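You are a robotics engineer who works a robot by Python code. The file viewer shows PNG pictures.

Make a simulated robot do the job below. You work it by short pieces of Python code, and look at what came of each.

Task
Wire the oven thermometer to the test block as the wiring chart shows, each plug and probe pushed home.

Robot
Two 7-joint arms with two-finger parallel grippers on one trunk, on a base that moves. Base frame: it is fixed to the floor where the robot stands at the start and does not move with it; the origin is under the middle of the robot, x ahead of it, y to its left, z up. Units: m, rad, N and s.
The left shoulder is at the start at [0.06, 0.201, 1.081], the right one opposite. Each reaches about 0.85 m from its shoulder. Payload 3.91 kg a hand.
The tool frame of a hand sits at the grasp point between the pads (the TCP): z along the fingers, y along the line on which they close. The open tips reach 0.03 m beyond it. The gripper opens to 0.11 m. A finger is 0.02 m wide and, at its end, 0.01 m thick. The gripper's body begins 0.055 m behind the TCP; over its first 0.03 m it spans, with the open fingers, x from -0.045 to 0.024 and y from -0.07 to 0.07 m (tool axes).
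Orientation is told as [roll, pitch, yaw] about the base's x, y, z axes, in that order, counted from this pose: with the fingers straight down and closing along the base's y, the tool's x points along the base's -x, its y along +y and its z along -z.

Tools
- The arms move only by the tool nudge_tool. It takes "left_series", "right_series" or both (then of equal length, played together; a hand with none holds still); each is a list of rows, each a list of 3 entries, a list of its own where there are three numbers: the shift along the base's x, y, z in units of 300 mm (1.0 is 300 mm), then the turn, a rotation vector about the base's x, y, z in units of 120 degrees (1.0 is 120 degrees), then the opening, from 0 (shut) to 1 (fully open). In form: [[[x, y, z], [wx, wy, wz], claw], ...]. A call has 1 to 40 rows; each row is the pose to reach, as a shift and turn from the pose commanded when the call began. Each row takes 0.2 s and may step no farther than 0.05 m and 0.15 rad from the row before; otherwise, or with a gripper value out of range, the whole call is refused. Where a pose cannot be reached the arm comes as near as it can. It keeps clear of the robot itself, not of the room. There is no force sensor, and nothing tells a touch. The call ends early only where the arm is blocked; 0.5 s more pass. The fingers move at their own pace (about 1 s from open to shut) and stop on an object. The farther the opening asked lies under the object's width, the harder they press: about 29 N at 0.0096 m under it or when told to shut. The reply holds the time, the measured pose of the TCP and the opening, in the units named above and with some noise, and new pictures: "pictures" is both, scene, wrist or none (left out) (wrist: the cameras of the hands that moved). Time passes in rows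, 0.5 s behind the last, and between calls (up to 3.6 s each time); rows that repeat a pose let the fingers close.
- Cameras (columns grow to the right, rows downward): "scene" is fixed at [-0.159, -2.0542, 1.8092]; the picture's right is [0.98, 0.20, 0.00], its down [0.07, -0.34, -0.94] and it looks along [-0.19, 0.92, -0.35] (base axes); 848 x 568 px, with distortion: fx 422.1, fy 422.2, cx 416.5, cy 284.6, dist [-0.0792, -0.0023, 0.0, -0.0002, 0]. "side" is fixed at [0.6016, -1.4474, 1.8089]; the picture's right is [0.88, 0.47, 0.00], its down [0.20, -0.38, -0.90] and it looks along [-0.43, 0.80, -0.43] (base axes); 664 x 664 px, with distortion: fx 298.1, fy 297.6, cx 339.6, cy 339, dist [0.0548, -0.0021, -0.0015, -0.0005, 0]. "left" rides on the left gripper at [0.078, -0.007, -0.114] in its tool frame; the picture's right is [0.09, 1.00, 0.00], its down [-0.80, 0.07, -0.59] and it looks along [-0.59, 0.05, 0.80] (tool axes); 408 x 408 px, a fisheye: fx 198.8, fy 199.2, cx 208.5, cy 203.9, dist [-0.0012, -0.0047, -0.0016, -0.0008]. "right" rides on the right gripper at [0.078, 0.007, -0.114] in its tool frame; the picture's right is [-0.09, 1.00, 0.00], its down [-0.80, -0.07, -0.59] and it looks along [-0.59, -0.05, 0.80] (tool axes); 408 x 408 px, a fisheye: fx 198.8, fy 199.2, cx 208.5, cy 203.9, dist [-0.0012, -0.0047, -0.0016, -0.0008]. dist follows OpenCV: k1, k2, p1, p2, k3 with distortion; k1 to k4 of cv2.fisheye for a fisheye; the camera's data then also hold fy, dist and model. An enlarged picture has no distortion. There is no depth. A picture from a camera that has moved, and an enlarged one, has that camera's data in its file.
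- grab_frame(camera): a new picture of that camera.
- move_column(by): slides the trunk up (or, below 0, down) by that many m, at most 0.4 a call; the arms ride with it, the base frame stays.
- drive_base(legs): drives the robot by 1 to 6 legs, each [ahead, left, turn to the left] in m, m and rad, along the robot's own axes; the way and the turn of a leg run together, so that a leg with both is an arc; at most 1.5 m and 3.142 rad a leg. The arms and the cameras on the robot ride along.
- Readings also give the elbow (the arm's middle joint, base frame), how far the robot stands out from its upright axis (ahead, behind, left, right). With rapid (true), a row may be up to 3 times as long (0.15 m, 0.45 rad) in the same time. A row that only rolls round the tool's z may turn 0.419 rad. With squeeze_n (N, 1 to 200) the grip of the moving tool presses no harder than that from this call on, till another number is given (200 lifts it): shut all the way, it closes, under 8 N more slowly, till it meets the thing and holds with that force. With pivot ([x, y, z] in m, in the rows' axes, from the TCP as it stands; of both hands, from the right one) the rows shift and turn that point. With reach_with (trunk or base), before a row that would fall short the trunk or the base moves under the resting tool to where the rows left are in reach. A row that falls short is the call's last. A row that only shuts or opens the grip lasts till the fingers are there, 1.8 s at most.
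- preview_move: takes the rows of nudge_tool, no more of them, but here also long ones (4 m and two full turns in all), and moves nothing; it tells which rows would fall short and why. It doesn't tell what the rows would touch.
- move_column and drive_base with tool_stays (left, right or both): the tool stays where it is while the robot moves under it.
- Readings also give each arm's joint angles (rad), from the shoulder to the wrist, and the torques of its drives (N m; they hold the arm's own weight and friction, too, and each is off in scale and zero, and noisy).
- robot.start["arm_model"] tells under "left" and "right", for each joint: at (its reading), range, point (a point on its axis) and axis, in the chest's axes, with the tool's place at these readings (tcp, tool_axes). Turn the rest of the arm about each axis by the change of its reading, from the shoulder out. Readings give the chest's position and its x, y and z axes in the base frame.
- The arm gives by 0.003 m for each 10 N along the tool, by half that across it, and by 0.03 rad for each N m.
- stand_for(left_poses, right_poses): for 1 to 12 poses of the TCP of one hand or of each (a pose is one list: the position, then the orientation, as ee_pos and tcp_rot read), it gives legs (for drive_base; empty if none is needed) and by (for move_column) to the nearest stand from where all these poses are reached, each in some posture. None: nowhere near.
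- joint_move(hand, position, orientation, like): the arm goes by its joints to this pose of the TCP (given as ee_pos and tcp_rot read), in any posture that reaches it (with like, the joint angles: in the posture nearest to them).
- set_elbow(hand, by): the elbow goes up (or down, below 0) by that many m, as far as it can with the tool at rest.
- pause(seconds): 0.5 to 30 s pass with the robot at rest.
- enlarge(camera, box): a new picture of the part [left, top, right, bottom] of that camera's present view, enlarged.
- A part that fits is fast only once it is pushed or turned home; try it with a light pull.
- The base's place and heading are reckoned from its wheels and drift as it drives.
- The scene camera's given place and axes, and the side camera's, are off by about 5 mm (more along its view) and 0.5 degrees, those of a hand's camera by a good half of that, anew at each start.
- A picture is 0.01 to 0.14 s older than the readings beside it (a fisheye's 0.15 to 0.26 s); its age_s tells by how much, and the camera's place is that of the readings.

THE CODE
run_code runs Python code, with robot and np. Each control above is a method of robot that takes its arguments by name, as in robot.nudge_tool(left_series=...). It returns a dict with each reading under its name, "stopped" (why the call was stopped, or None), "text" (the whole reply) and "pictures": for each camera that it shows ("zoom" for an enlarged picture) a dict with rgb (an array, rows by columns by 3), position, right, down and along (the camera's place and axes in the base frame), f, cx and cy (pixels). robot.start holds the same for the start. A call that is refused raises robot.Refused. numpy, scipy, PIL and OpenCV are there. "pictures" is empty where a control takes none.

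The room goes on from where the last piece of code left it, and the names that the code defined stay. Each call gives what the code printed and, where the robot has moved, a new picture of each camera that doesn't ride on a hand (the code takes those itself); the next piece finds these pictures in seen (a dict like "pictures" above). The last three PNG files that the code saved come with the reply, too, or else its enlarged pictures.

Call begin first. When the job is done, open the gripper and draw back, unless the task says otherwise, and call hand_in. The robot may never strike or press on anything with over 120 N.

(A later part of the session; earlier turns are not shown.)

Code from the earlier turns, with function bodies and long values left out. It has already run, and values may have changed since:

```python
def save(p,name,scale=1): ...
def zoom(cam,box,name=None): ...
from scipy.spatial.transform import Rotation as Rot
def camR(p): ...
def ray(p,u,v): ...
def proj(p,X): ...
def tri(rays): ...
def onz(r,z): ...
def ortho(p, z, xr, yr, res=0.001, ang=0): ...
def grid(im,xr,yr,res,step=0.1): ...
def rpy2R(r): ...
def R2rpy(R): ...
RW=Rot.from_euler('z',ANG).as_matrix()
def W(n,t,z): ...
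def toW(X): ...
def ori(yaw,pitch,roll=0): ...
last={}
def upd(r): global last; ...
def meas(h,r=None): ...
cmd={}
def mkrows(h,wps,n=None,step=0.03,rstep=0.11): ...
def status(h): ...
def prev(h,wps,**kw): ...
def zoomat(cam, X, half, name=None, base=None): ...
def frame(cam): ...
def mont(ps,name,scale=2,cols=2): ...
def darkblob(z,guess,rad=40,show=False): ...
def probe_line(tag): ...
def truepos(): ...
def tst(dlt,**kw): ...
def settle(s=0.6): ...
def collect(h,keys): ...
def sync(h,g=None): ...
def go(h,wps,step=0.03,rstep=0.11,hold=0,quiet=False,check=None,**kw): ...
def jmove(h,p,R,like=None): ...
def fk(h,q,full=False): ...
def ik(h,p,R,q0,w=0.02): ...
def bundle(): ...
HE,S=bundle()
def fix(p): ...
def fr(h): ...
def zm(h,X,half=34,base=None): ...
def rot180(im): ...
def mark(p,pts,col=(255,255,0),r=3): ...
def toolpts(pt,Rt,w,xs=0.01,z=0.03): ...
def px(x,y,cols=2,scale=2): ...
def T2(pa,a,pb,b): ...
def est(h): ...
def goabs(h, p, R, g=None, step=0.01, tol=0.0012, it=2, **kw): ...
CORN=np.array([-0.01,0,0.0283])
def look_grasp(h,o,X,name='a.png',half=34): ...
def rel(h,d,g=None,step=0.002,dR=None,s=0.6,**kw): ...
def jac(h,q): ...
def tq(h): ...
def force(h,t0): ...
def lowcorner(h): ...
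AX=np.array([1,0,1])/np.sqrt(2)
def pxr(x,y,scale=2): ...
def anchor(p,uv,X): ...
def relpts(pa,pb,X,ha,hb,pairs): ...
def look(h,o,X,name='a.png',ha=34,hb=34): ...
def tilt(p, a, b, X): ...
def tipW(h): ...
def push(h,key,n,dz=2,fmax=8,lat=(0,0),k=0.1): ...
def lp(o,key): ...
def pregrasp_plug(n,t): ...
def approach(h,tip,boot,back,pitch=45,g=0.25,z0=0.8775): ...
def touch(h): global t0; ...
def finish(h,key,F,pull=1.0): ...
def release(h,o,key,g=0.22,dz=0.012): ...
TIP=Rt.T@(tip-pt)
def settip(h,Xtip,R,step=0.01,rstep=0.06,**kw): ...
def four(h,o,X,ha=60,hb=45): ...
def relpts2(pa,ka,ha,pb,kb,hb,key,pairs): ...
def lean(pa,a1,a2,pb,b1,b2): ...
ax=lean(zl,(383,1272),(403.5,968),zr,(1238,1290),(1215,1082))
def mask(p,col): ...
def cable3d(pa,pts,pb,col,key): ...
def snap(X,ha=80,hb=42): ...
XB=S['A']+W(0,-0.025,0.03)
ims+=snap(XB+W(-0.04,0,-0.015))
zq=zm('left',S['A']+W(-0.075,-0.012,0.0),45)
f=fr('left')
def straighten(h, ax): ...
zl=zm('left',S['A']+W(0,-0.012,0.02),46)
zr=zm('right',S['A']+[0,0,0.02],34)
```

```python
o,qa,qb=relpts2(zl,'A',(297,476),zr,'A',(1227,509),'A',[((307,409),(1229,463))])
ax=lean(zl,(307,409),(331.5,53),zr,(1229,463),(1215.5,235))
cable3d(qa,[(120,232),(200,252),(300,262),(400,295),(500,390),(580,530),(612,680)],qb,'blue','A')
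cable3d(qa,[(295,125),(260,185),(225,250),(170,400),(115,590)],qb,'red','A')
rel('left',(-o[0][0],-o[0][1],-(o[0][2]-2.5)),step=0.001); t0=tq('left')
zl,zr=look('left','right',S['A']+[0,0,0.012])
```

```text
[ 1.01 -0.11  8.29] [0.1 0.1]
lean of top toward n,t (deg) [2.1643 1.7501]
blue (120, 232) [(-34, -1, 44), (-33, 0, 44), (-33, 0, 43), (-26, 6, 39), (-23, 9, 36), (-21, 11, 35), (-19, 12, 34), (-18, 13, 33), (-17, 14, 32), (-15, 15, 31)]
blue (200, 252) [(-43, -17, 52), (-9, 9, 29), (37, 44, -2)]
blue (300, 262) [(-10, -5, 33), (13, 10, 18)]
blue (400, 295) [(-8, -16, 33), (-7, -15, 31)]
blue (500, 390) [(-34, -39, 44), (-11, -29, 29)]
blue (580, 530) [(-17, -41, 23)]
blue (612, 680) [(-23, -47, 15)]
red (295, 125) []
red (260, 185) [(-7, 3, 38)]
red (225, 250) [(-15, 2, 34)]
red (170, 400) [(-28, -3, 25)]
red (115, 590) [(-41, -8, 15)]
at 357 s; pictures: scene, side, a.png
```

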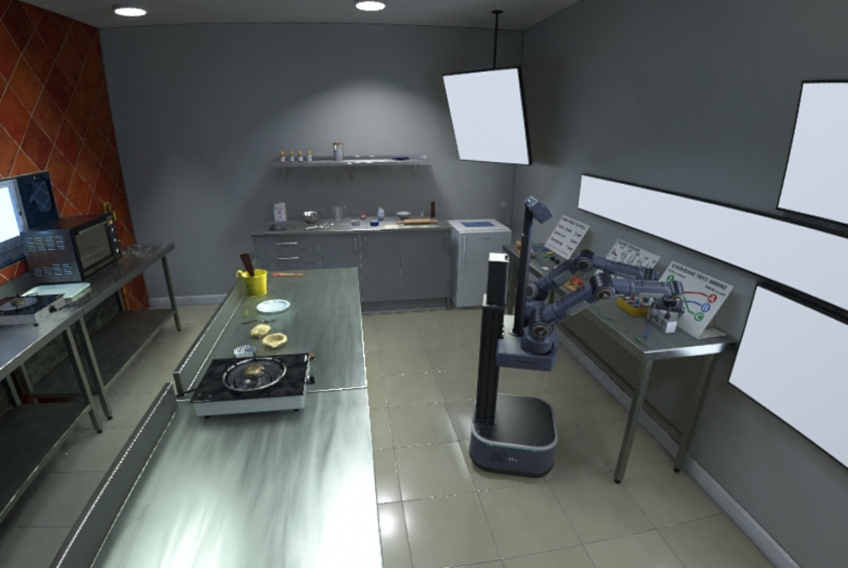

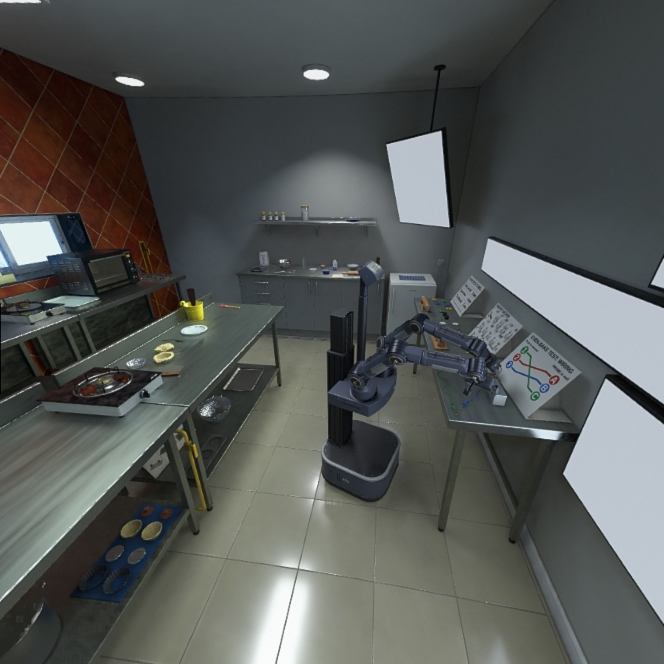

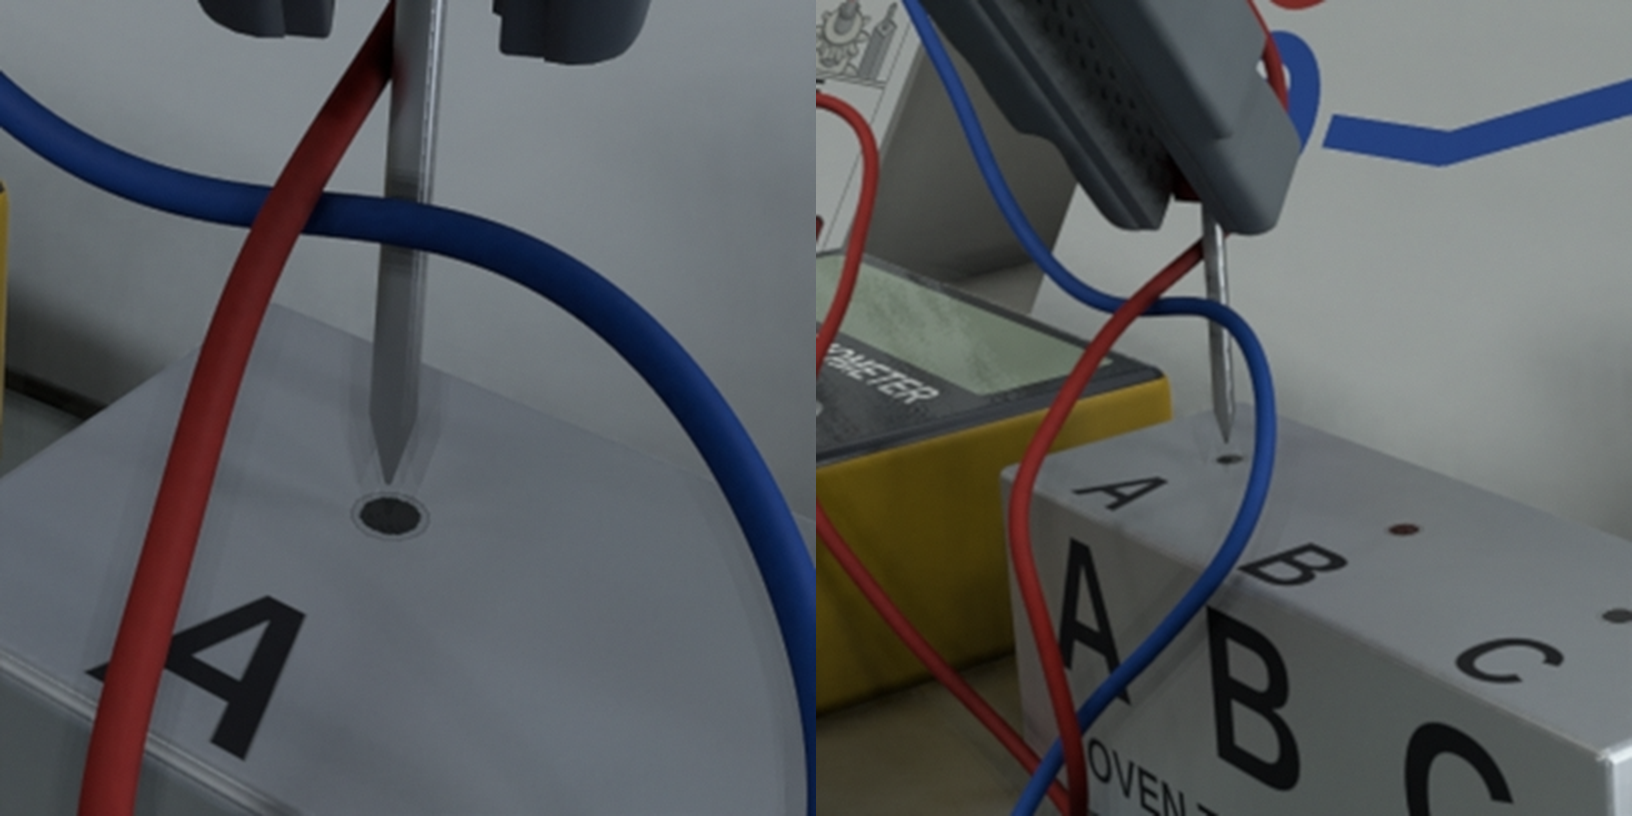

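```python
o,qa,qb=relpts2(zl,'A',(390,516),zr,'A',(1229,459),'A',[((388,484),(1227,442))])
ax=lean(zl,(388,484),(421,0),zr,(1227,442),(1213,228))
pe,Re=est('left'); print('nominal axis',np.degrees(np.arctan(toW(-Re@AX)[:2]/toW(-Re@AX)[2])))
F=push('left','A',3,dz=2,fmax=4,lat=(-o[0][0]*0.8,-o[0][1]*0.8))
if np.linalg.norm(F)<3:
    straighten('left',np.array([np.tan(np.radians(1.1)),np.tan(np.radians(0.9)),1]))
    F=push('left','A',4,dz=2.5,fmax=4)
zl,zr=look('left','right',S['A']+[0,0,0.015],ha=45)
```

```text
[-0.09  0.28  3.01] [0.16 0.16]
lean of top toward n,t (deg) [1.5735 1.407 ]
nominal axis [1.6222 1.2654]
[-1.  -0.   1.1] F [ 0.4 -0.  -0.1] 0.0114
[-1.3 -1.5 -2.6] F [ 0.1 -0.7 -0.9] 0.0114
[-0.9 -0.4 -2.7] F [-2.2  1.  -1.4] 0.0114
[-0.8 -0.3 -4.8] F [ 0.1  0.  -0.5] 0.0114
[-0.7 -0.6 -8.4] F [ 0.2  0.4 -0.1] 0.0114
[ -1.7  -0.3 -11.3] F [ 0.2 -2.4  0.1] 0.0114
[ -0.5  -0.6 -14.1] F [-3.  -0.2  0.1] 0.0114
at 369 s; pictures: scene, side, a.png
```

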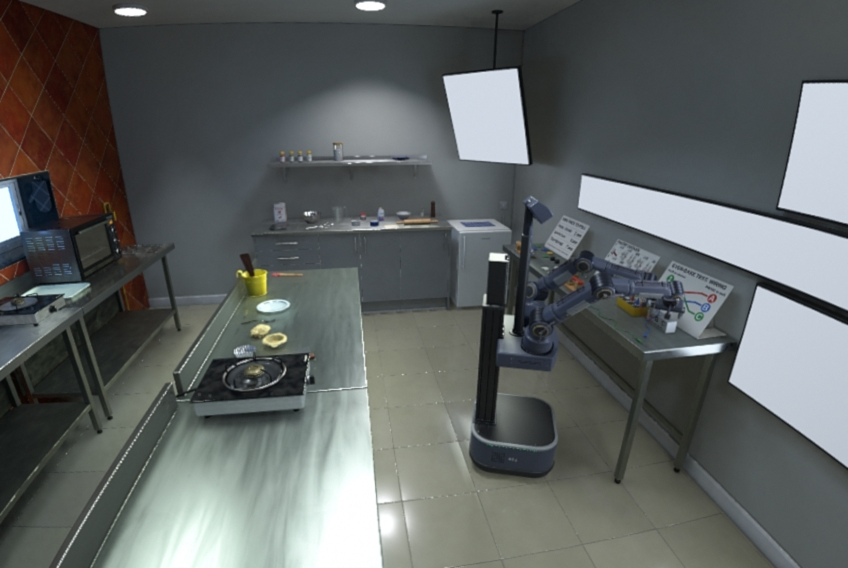

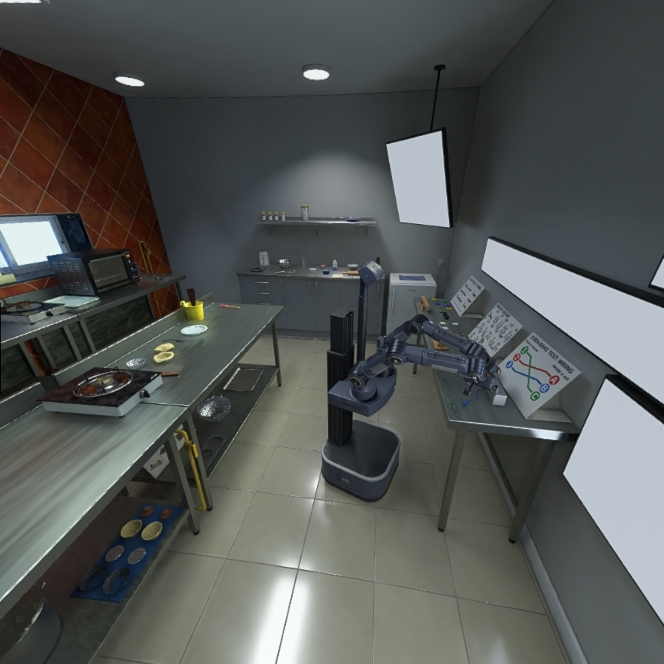

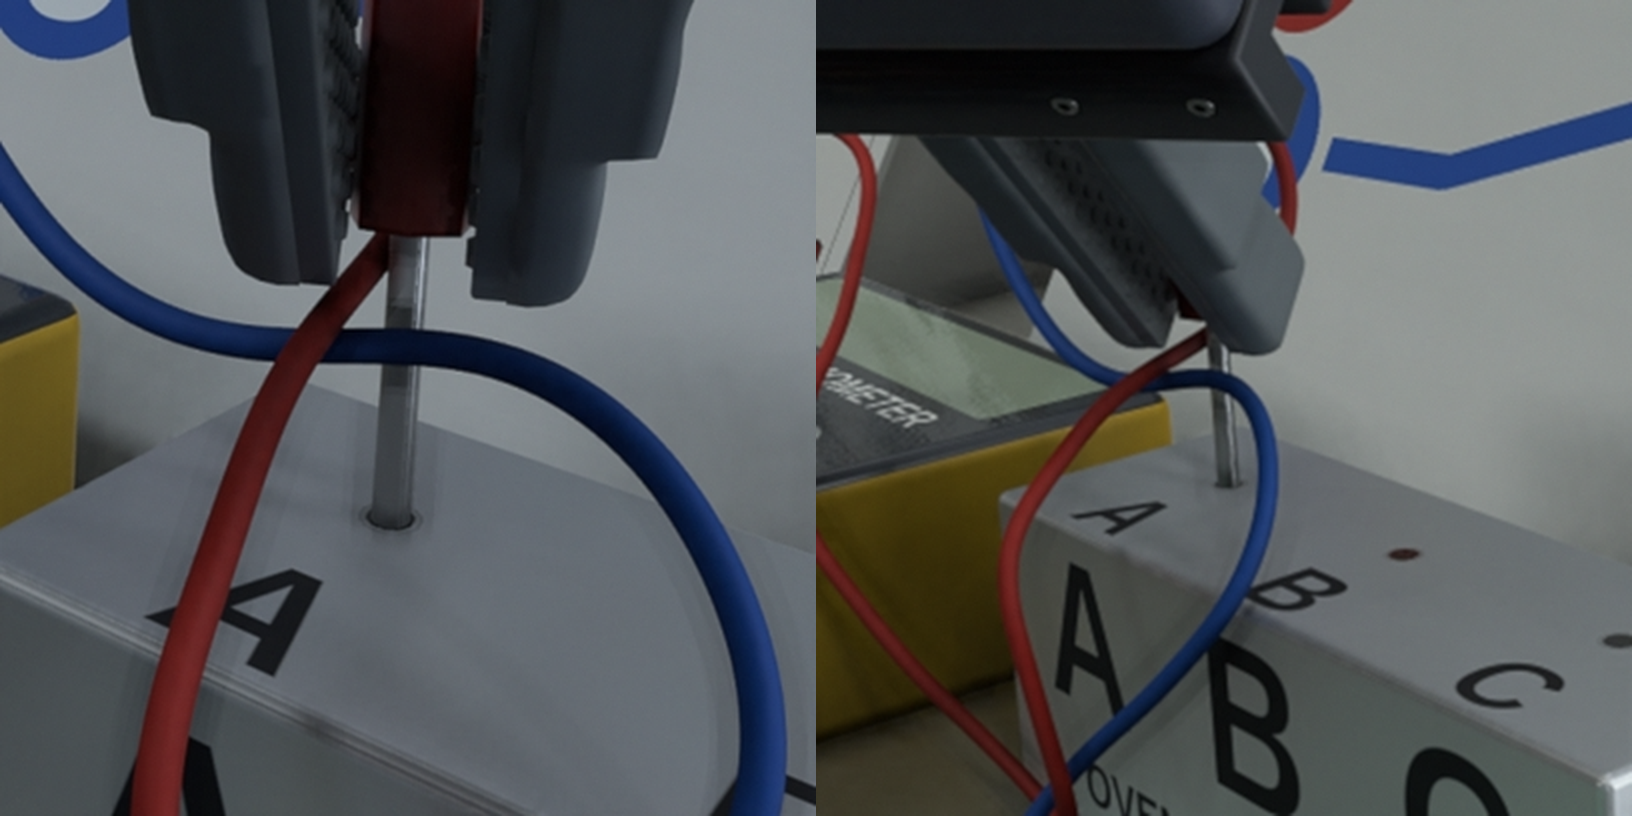

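```python
F=push('left','A',2,dz=2.5,fmax=4,lat=(0.3,0))
rel('left',(0,0,0),g=0.25,hold=2); settle(1.0)
a1=zm('left',S['A']+[0,0,0.025],55); b1=zm('right',S['A']+[0,0,0.03],36)
dv=toW(cmd['left'][1][:,2]); rel('left',tuple(-dv*45),step=0.005); settle(0.5)
a2=zm('left',S['A']+W(0,0.02,0.035),75); b2=zm('right',S['A']+W(0,0.02,0.04),45)
mont([rot180(p['rgb']) for p in (a1,b1,a2,b2)],'a.png')
```

```text
[ -0.2  -1.2 -16.4] F [-0.4 -0.4 -0.3] 0.0114
[ -0.9  -1.  -18.5] F [-2.9 -0.6 -2.2] 0.0112
at 377 s; pictures: scene, side, a.png
```

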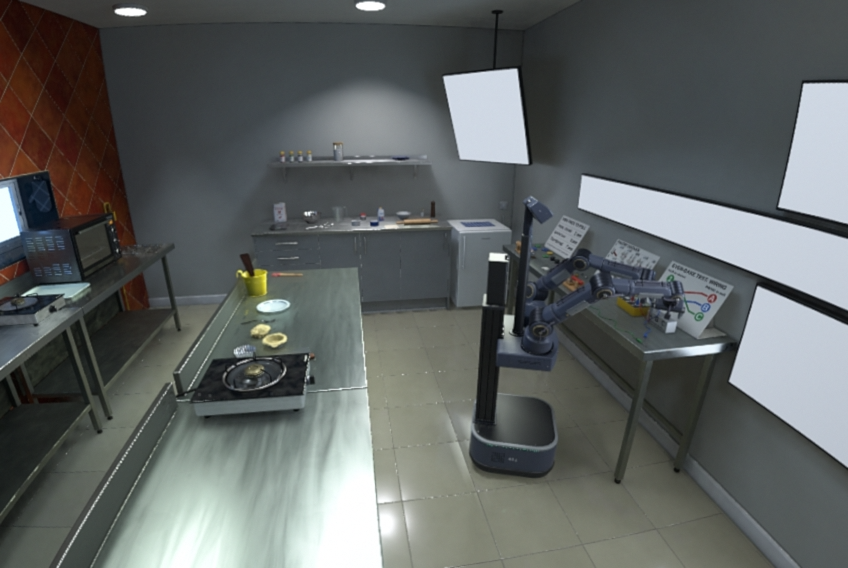

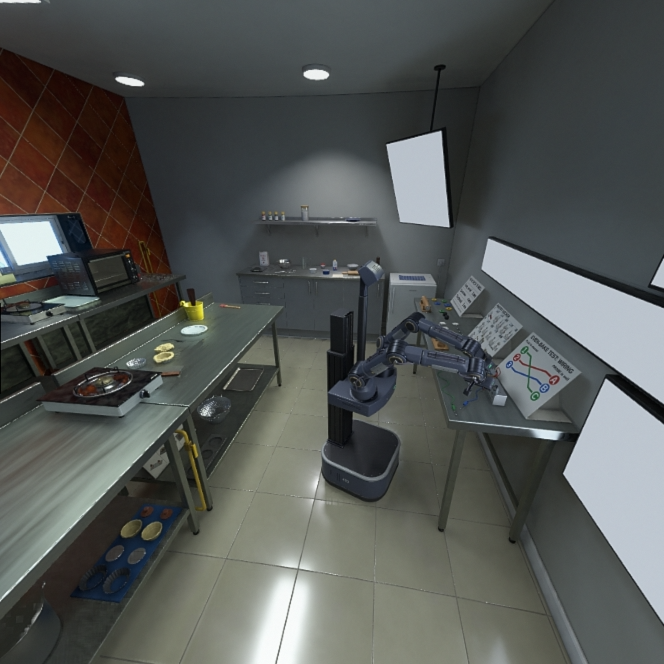

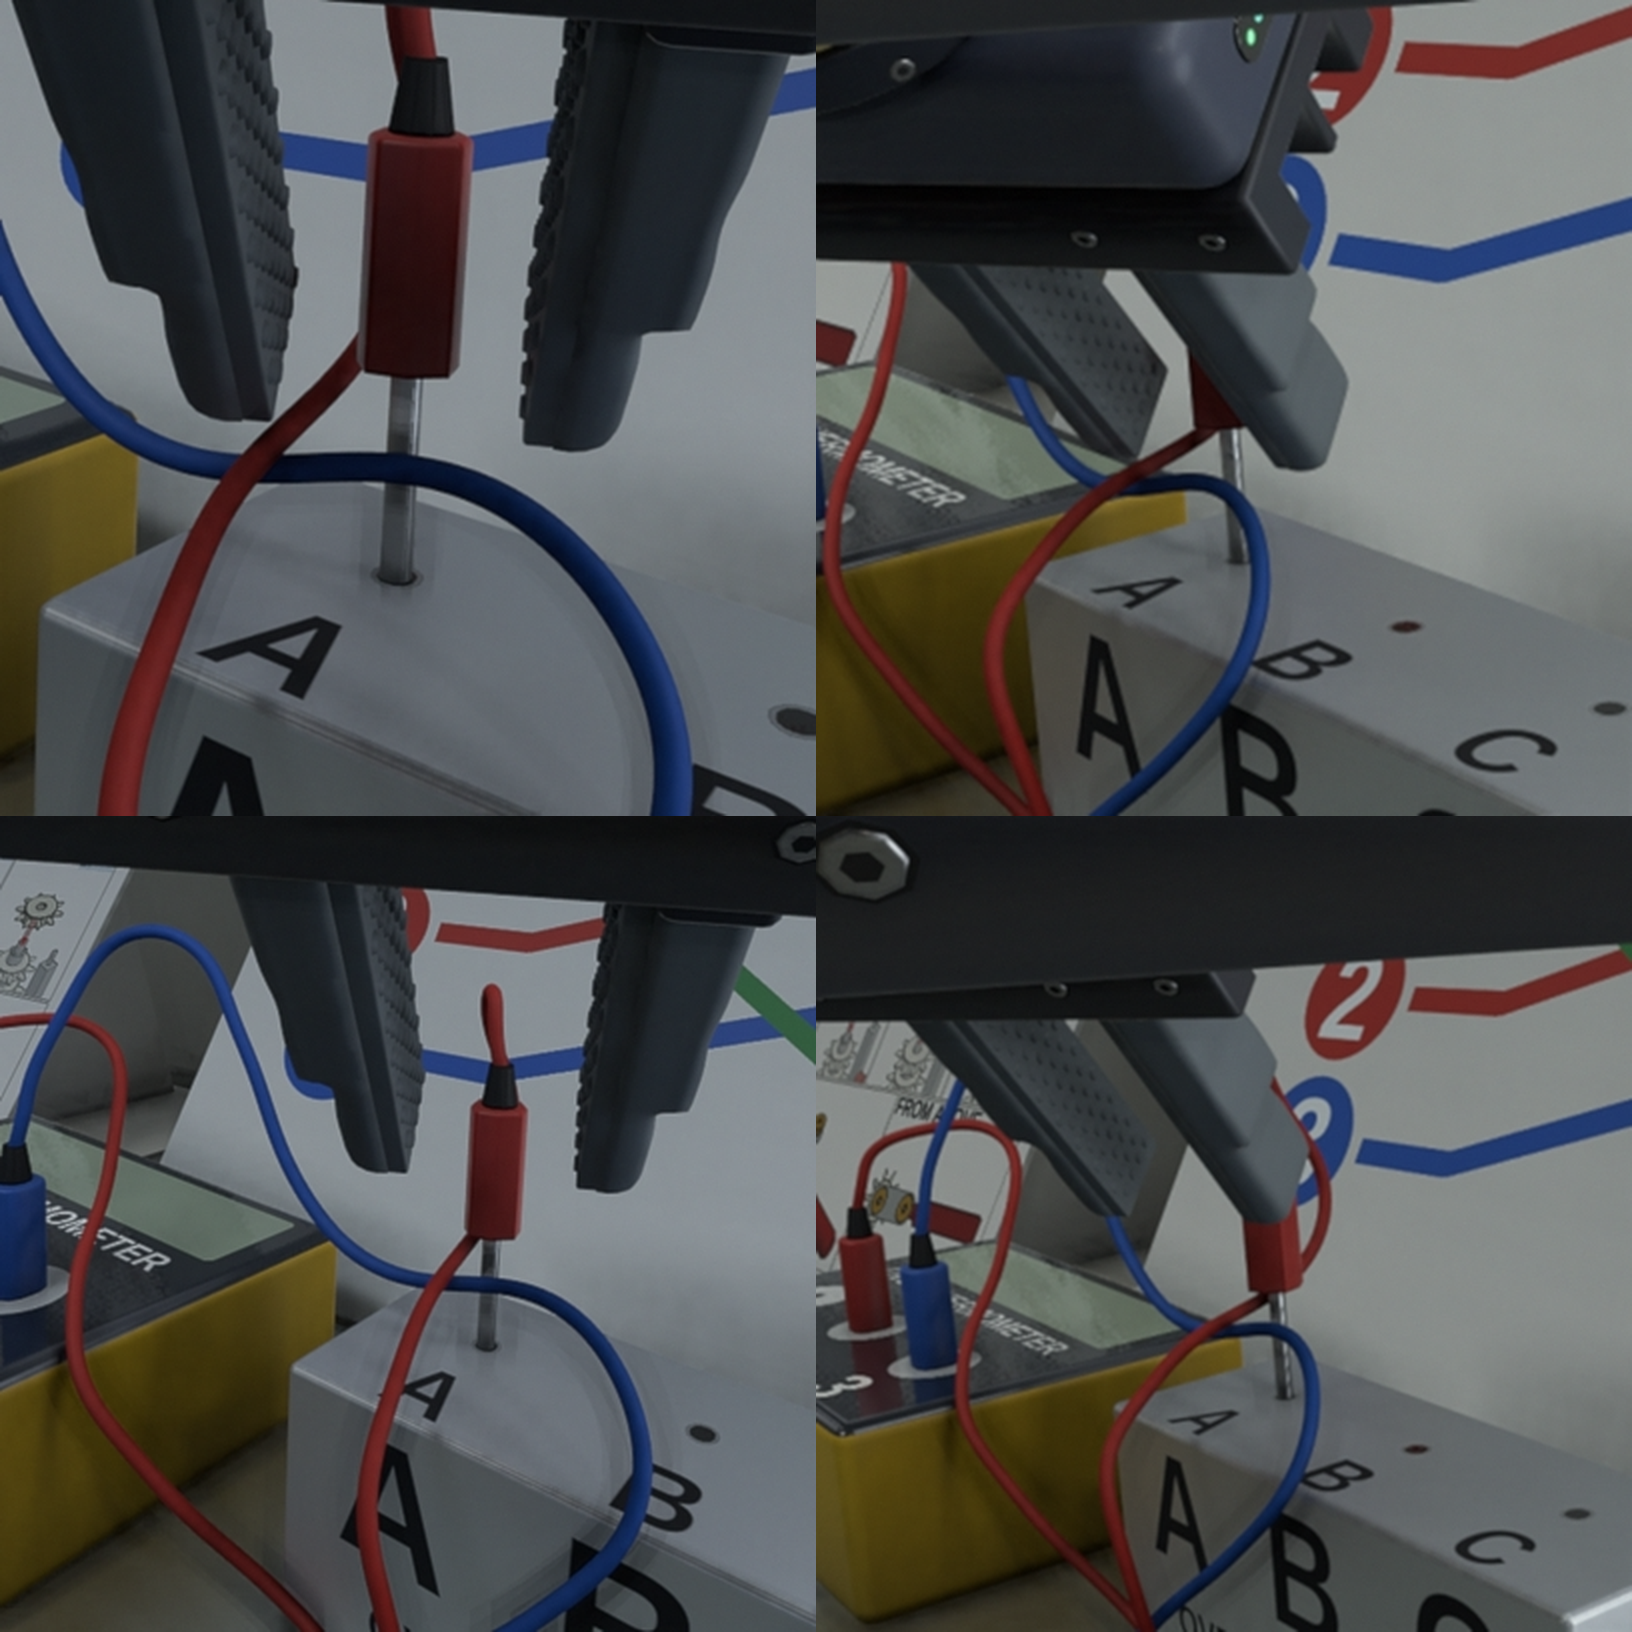

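```python
def tip_for(up):
    # pin tip in the tool frame for a probe whose grip front is 'up' m below the far finger corner
    side=np.array([1,0,-1])/np.sqrt(2)
    return CORN+side*0.0060+AX*(0.045+up)
print(TIP,tip_for(0.0088))
TIP=tip_for(0.0225)
Xtip=S['A']+W(0,0,-0.019)
Rr=ori(-20,-45)
def back(R,dist): return -R[:,2]*dist
settip('left',Xtip+back(ori(30,-45),0.045),ori(30,-45))
settip('left',Xtip+back(Rr,0.04),Rr,rstep=0.08)
a1=zm('left',S['A']+[0,0,0.04],55); b1=zm('right',S['A']+[0,0,0.04],36)
settip('left',Xtip+back(Rr,0.018),Rr,step=0.004)
a2=zm('left',S['A']+[0,0,0.04],55); b2=zm('right',S['A']+[0,0,0.04],36)
mont([rot180(p['rgb']) for p in (a1,b1,a2,b2)],'a.png')
```

```text
[ 0.0329 -0.0002  0.0622] [0.0323 0.     0.0621]
left W [ 0.6474 -0.1127  1.0243] err mm [ 1.2899 -1.6429 -0.4197] rot err [-0.002  -0.0007 -0.0027] grip 0.0272 q [-0.83  1.01 -0.74  0.94 -0.48  1.18  1.31]
left W [ 0.6448 -0.0665  1.0228] err mm [-0.7098  1.257   1.6158] rot err [ 0.0001  0.0004 -0.0029] grip 0.0272 q [-0.56  0.53 -0.37  1.47 -0.5   0.5   0.46]
left W [ 0.6592 -0.0742  1.005 ] err mm [-0.9241 -1.1308 -0.6278] rot err [ 0.0005  0.0013 -0.0009] grip 0.0272 q [-0.53  0.6  -0.36  1.43 -0.49  0.47  0.46]
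at 384 s; pictures: scene, side, a.png
```

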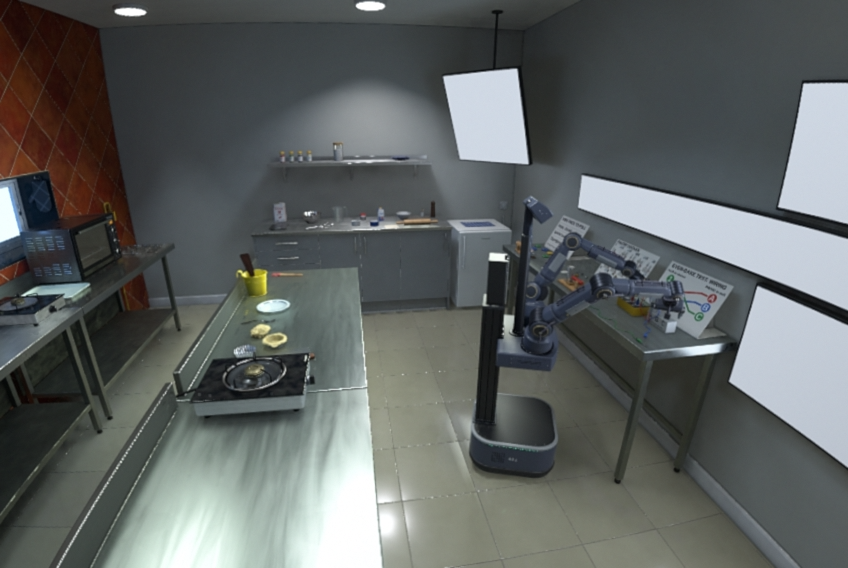

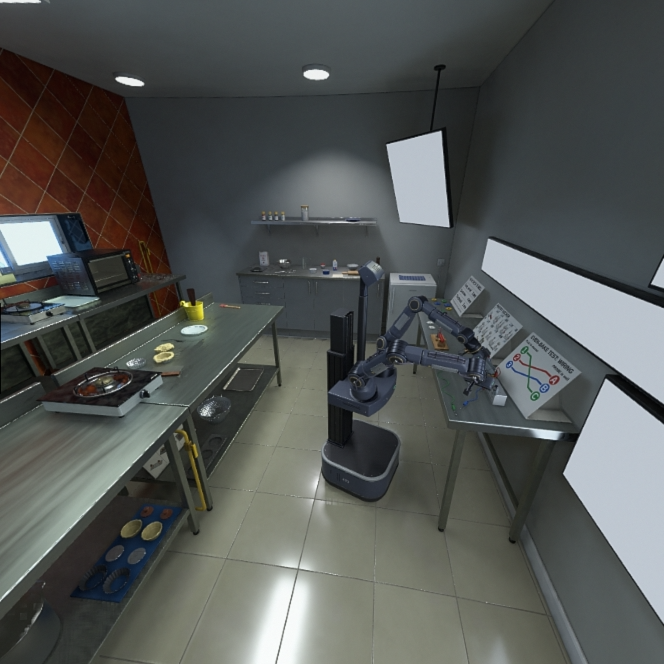

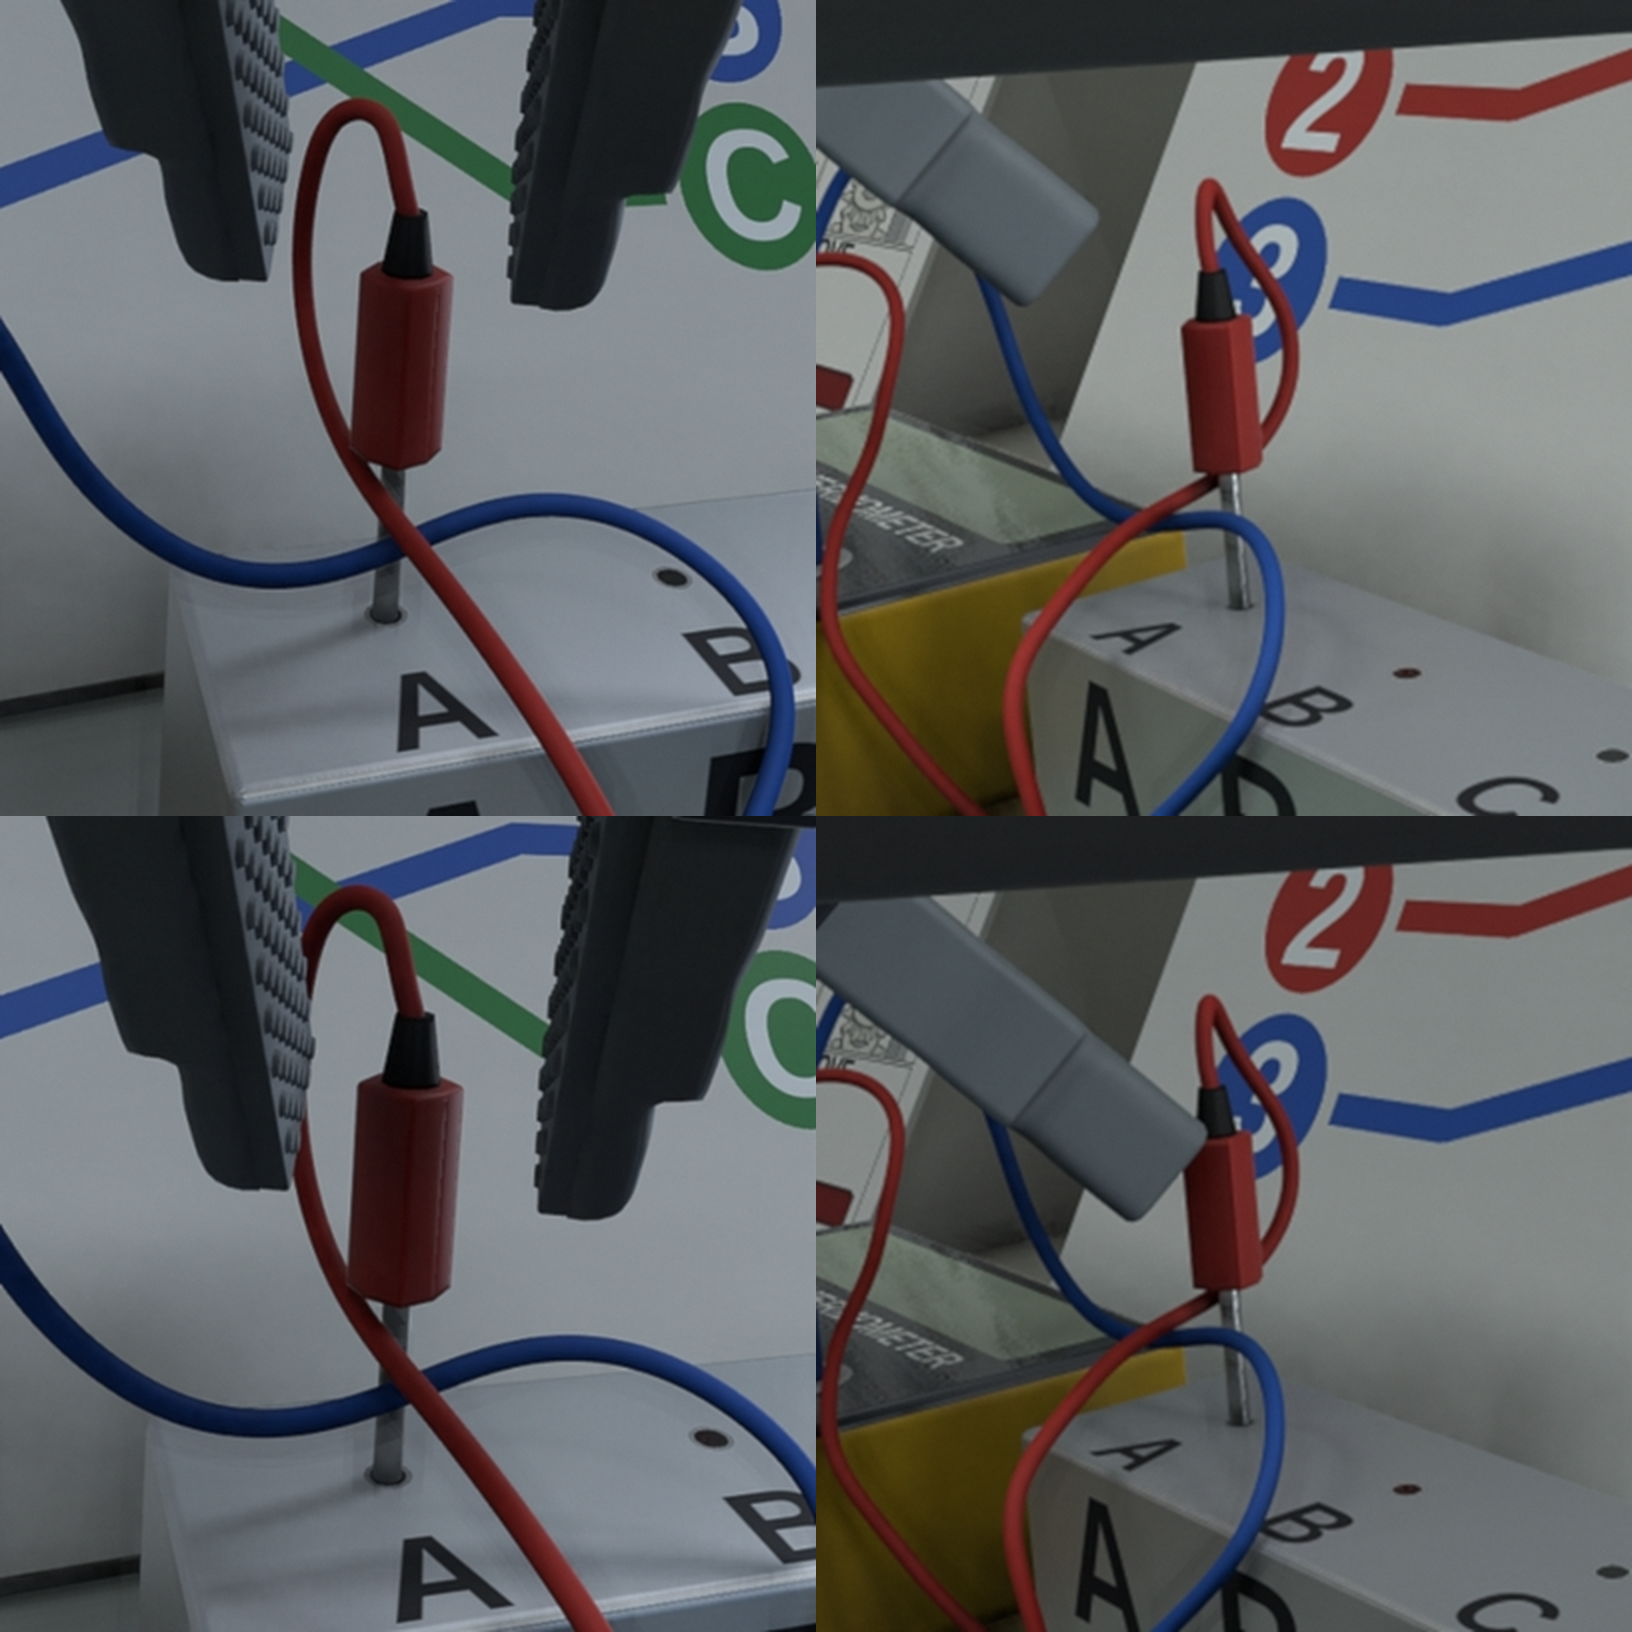

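```python
dv=toW(Rr[:,2]); rel('left',tuple(dv*18.5+np.array([0.4,1.0,0])),step=0.003)
t0=tq('left'); a0=zm('left',S['A']+[0,0,0.035],50); b0=zm('right',S['A']+[0,0,0.035],36)
rel('left',(0,0,0),g=0.0,hold=3); print(last['left_grip_width'],force('left',t0),(tipW('left')-toW(S['A']))*1000)
a1=zm('left',S['A']+[0,0,0.035],50); b1=zm('right',S['A']+[0,0,0.035],36)
mont([rot180(p['rgb']) for p in (a0,b0,a1,b1)],'a.png')
```

```text
0.0121 [0.6 0.2 0.3] [  0.5631   0.5763 -20.4489]
at 389 s; pictures: scene, side, a.png
```

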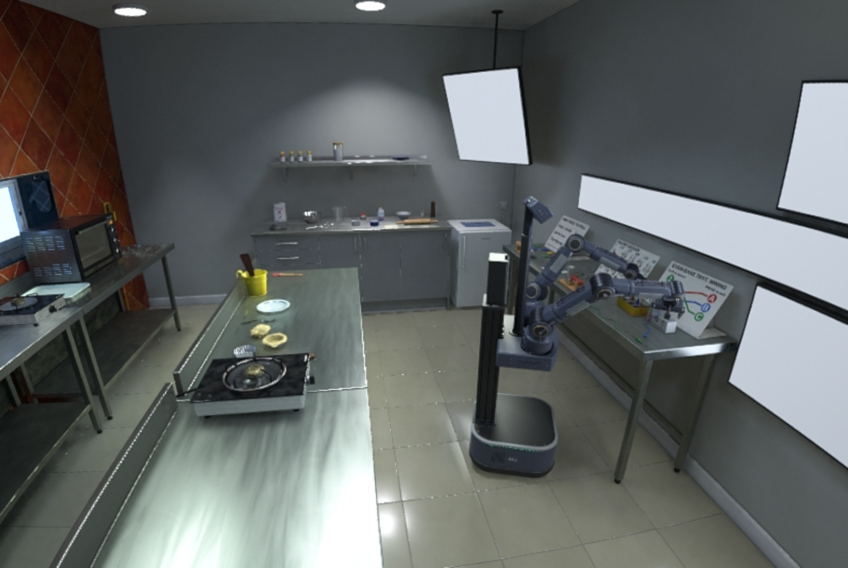

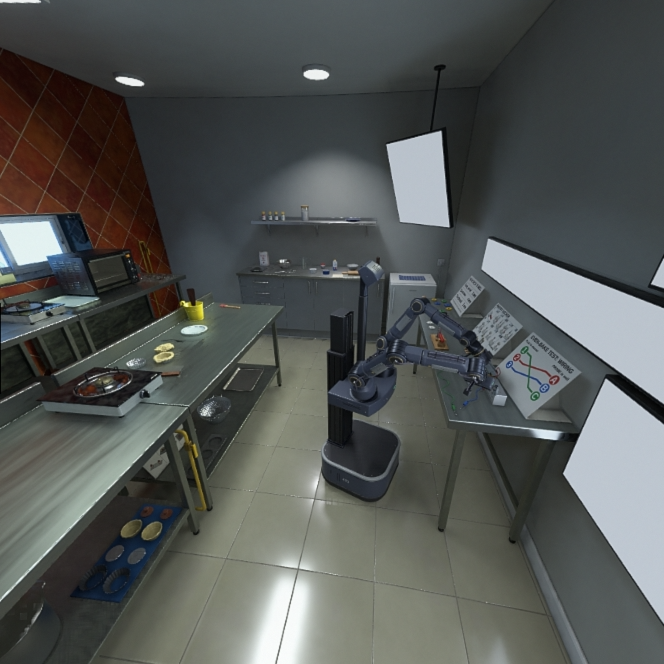

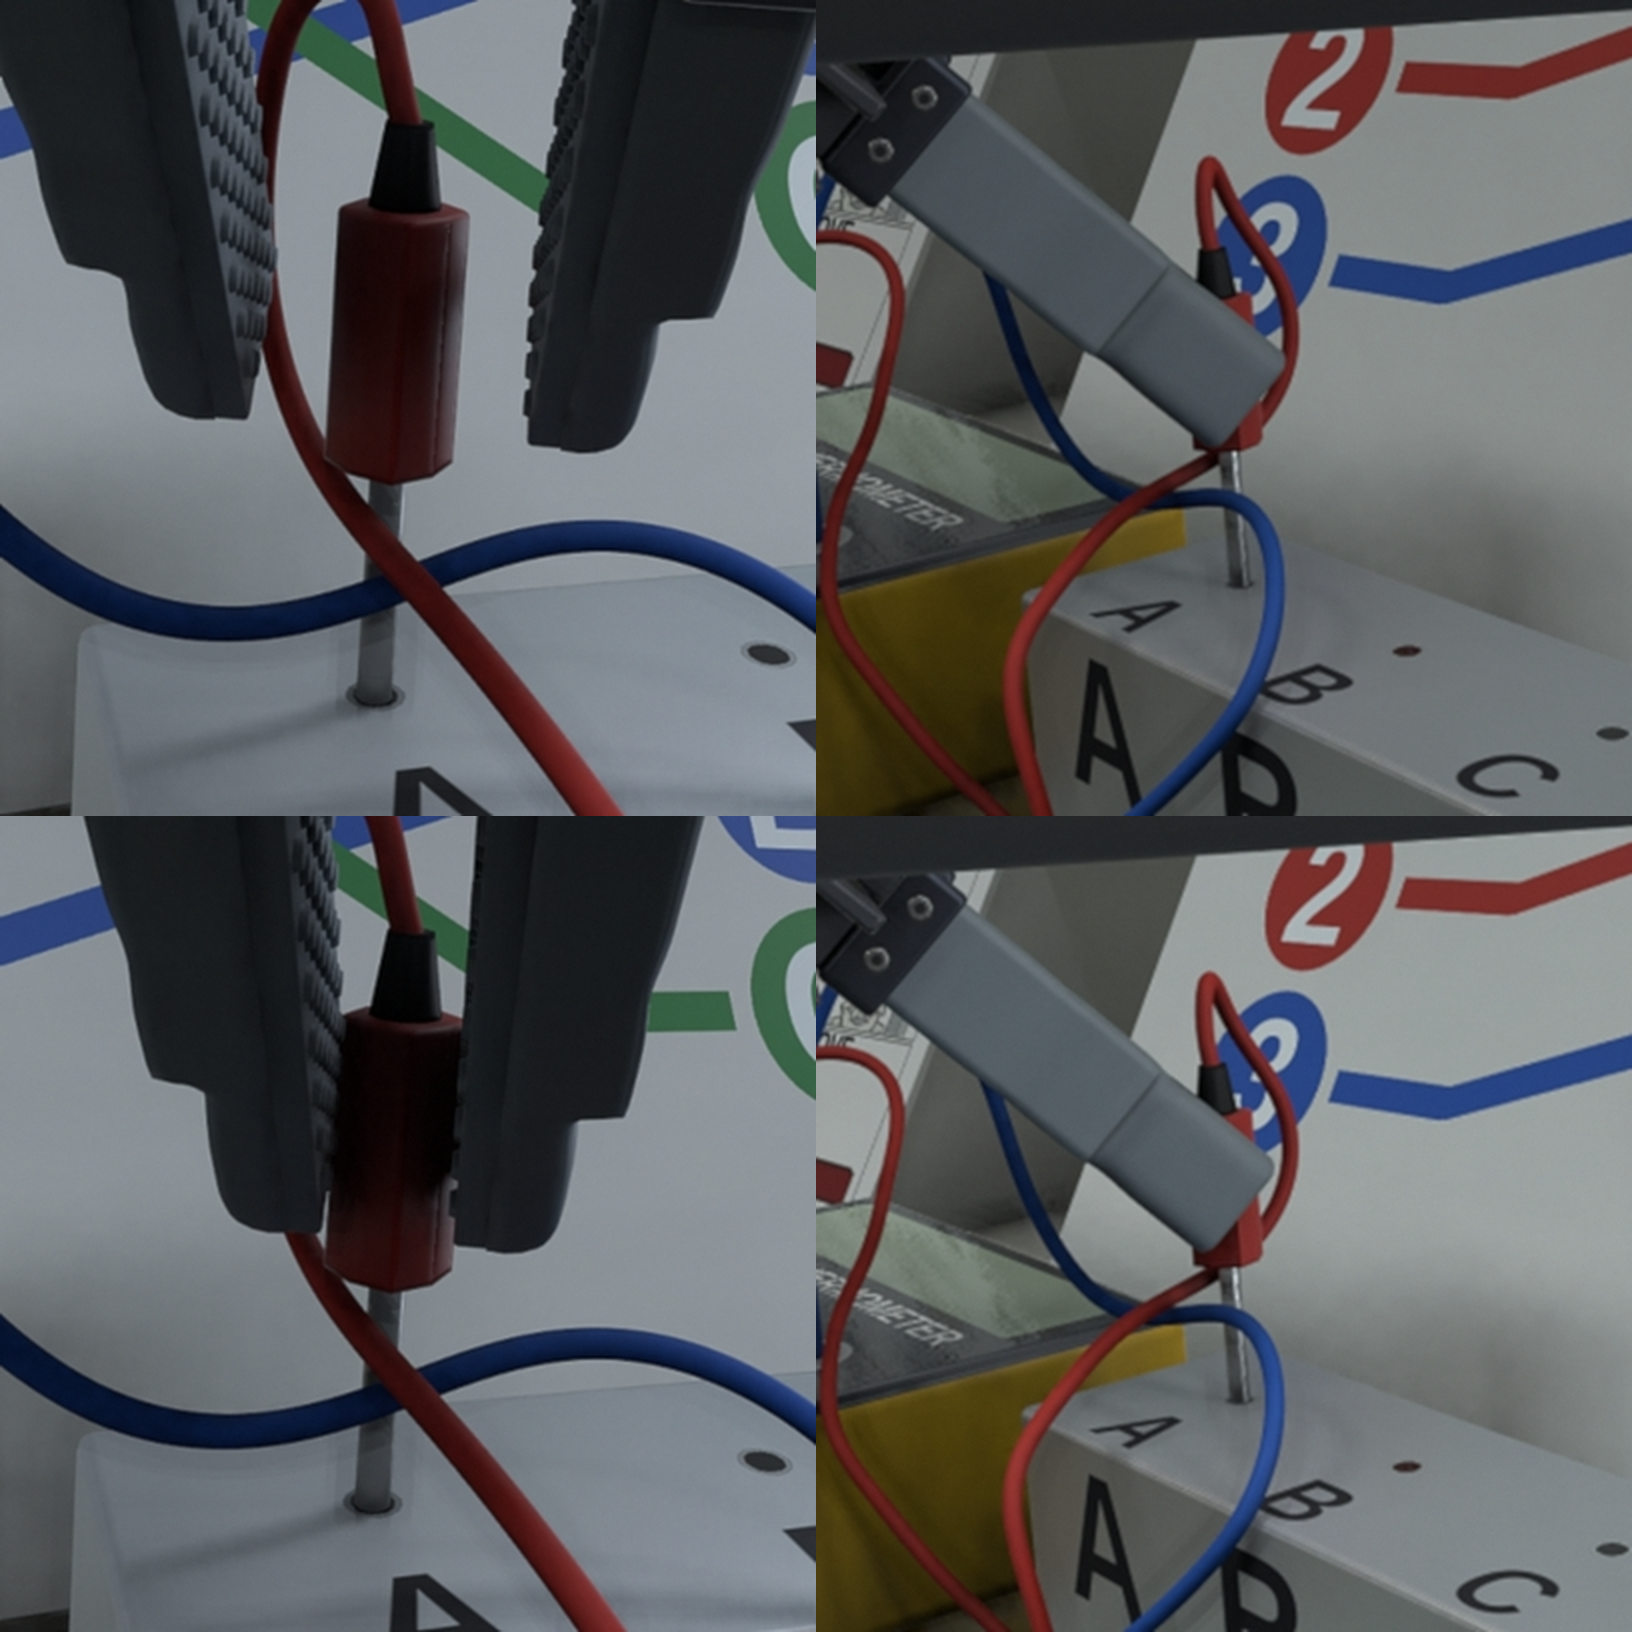

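```python
go('right',[(W(0.575,-0.345,1.035),ori(60,-42),1.0)],hold=1)
def spin(h,key,deg,dz=0.0):
    pe,Re=est(h); v=Re@TIP   # TCP -> pin tip
    k=int(np.ceil(abs(deg)/2.5)); wps=[]
    tipc=cmd[h][0]+v; Rc=cmd[h][1]
    for i in range(1,k+1):
        dR=Rot.from_euler('z',np.radians(deg*i/k)).as_matrix()
        wps.append((tipc-dR@v+np.array([0,0,dz*i/k]),dR@Rc,None))
    go(h,wps,quiet=True); settle(); print((tipW(h)-toW(S[key]))*1000,np.round(last[h+'_joint angles'],2),tq(h))
ims=[]
for i in range(3):
    spin('left','A',20,dz=0.001)
    if i>0: ims+=[zm('left',S['A']+W(0,0.01,0.03),60),zm('right',S['A']+W(0,0.01,0.03),34)]
mont([rot180(p['rgb']) for p in ims],'a.png')
```

```text
right W [ 0.574  -0.3412  1.038 ] err mm [-0.9629  3.8145  3.    ] rot err [-0.0006  0.003  -0.0072] grip 0.1098 q [ 0.1   0.8   0.22  0.74  0.2   1.44 -1.34]
[  0.725    0.3456 -18.5989] [-0.74  0.79 -0.64  1.31 -0.52  0.61  0.9 ] [-4.46 -9.67 -0.72 -7.   -0.5  -0.68  0.  ]
[ -2.0732  -0.6101 -18.071 ] [-0.81  0.96 -0.76  1.11 -0.47  0.9   1.18] [ -4.67 -11.15  -2.17  -6.25  -0.8   -0.13  -0.03]
[  0.2175   0.6128 -17.5727] [-0.72  1.16 -0.8   0.74 -0.38  1.3   1.37] [ -4.82 -12.57  -2.57  -6.6   -1.17  -0.68   0.06]
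at 397 s; pictures: scene, side, a.png
```

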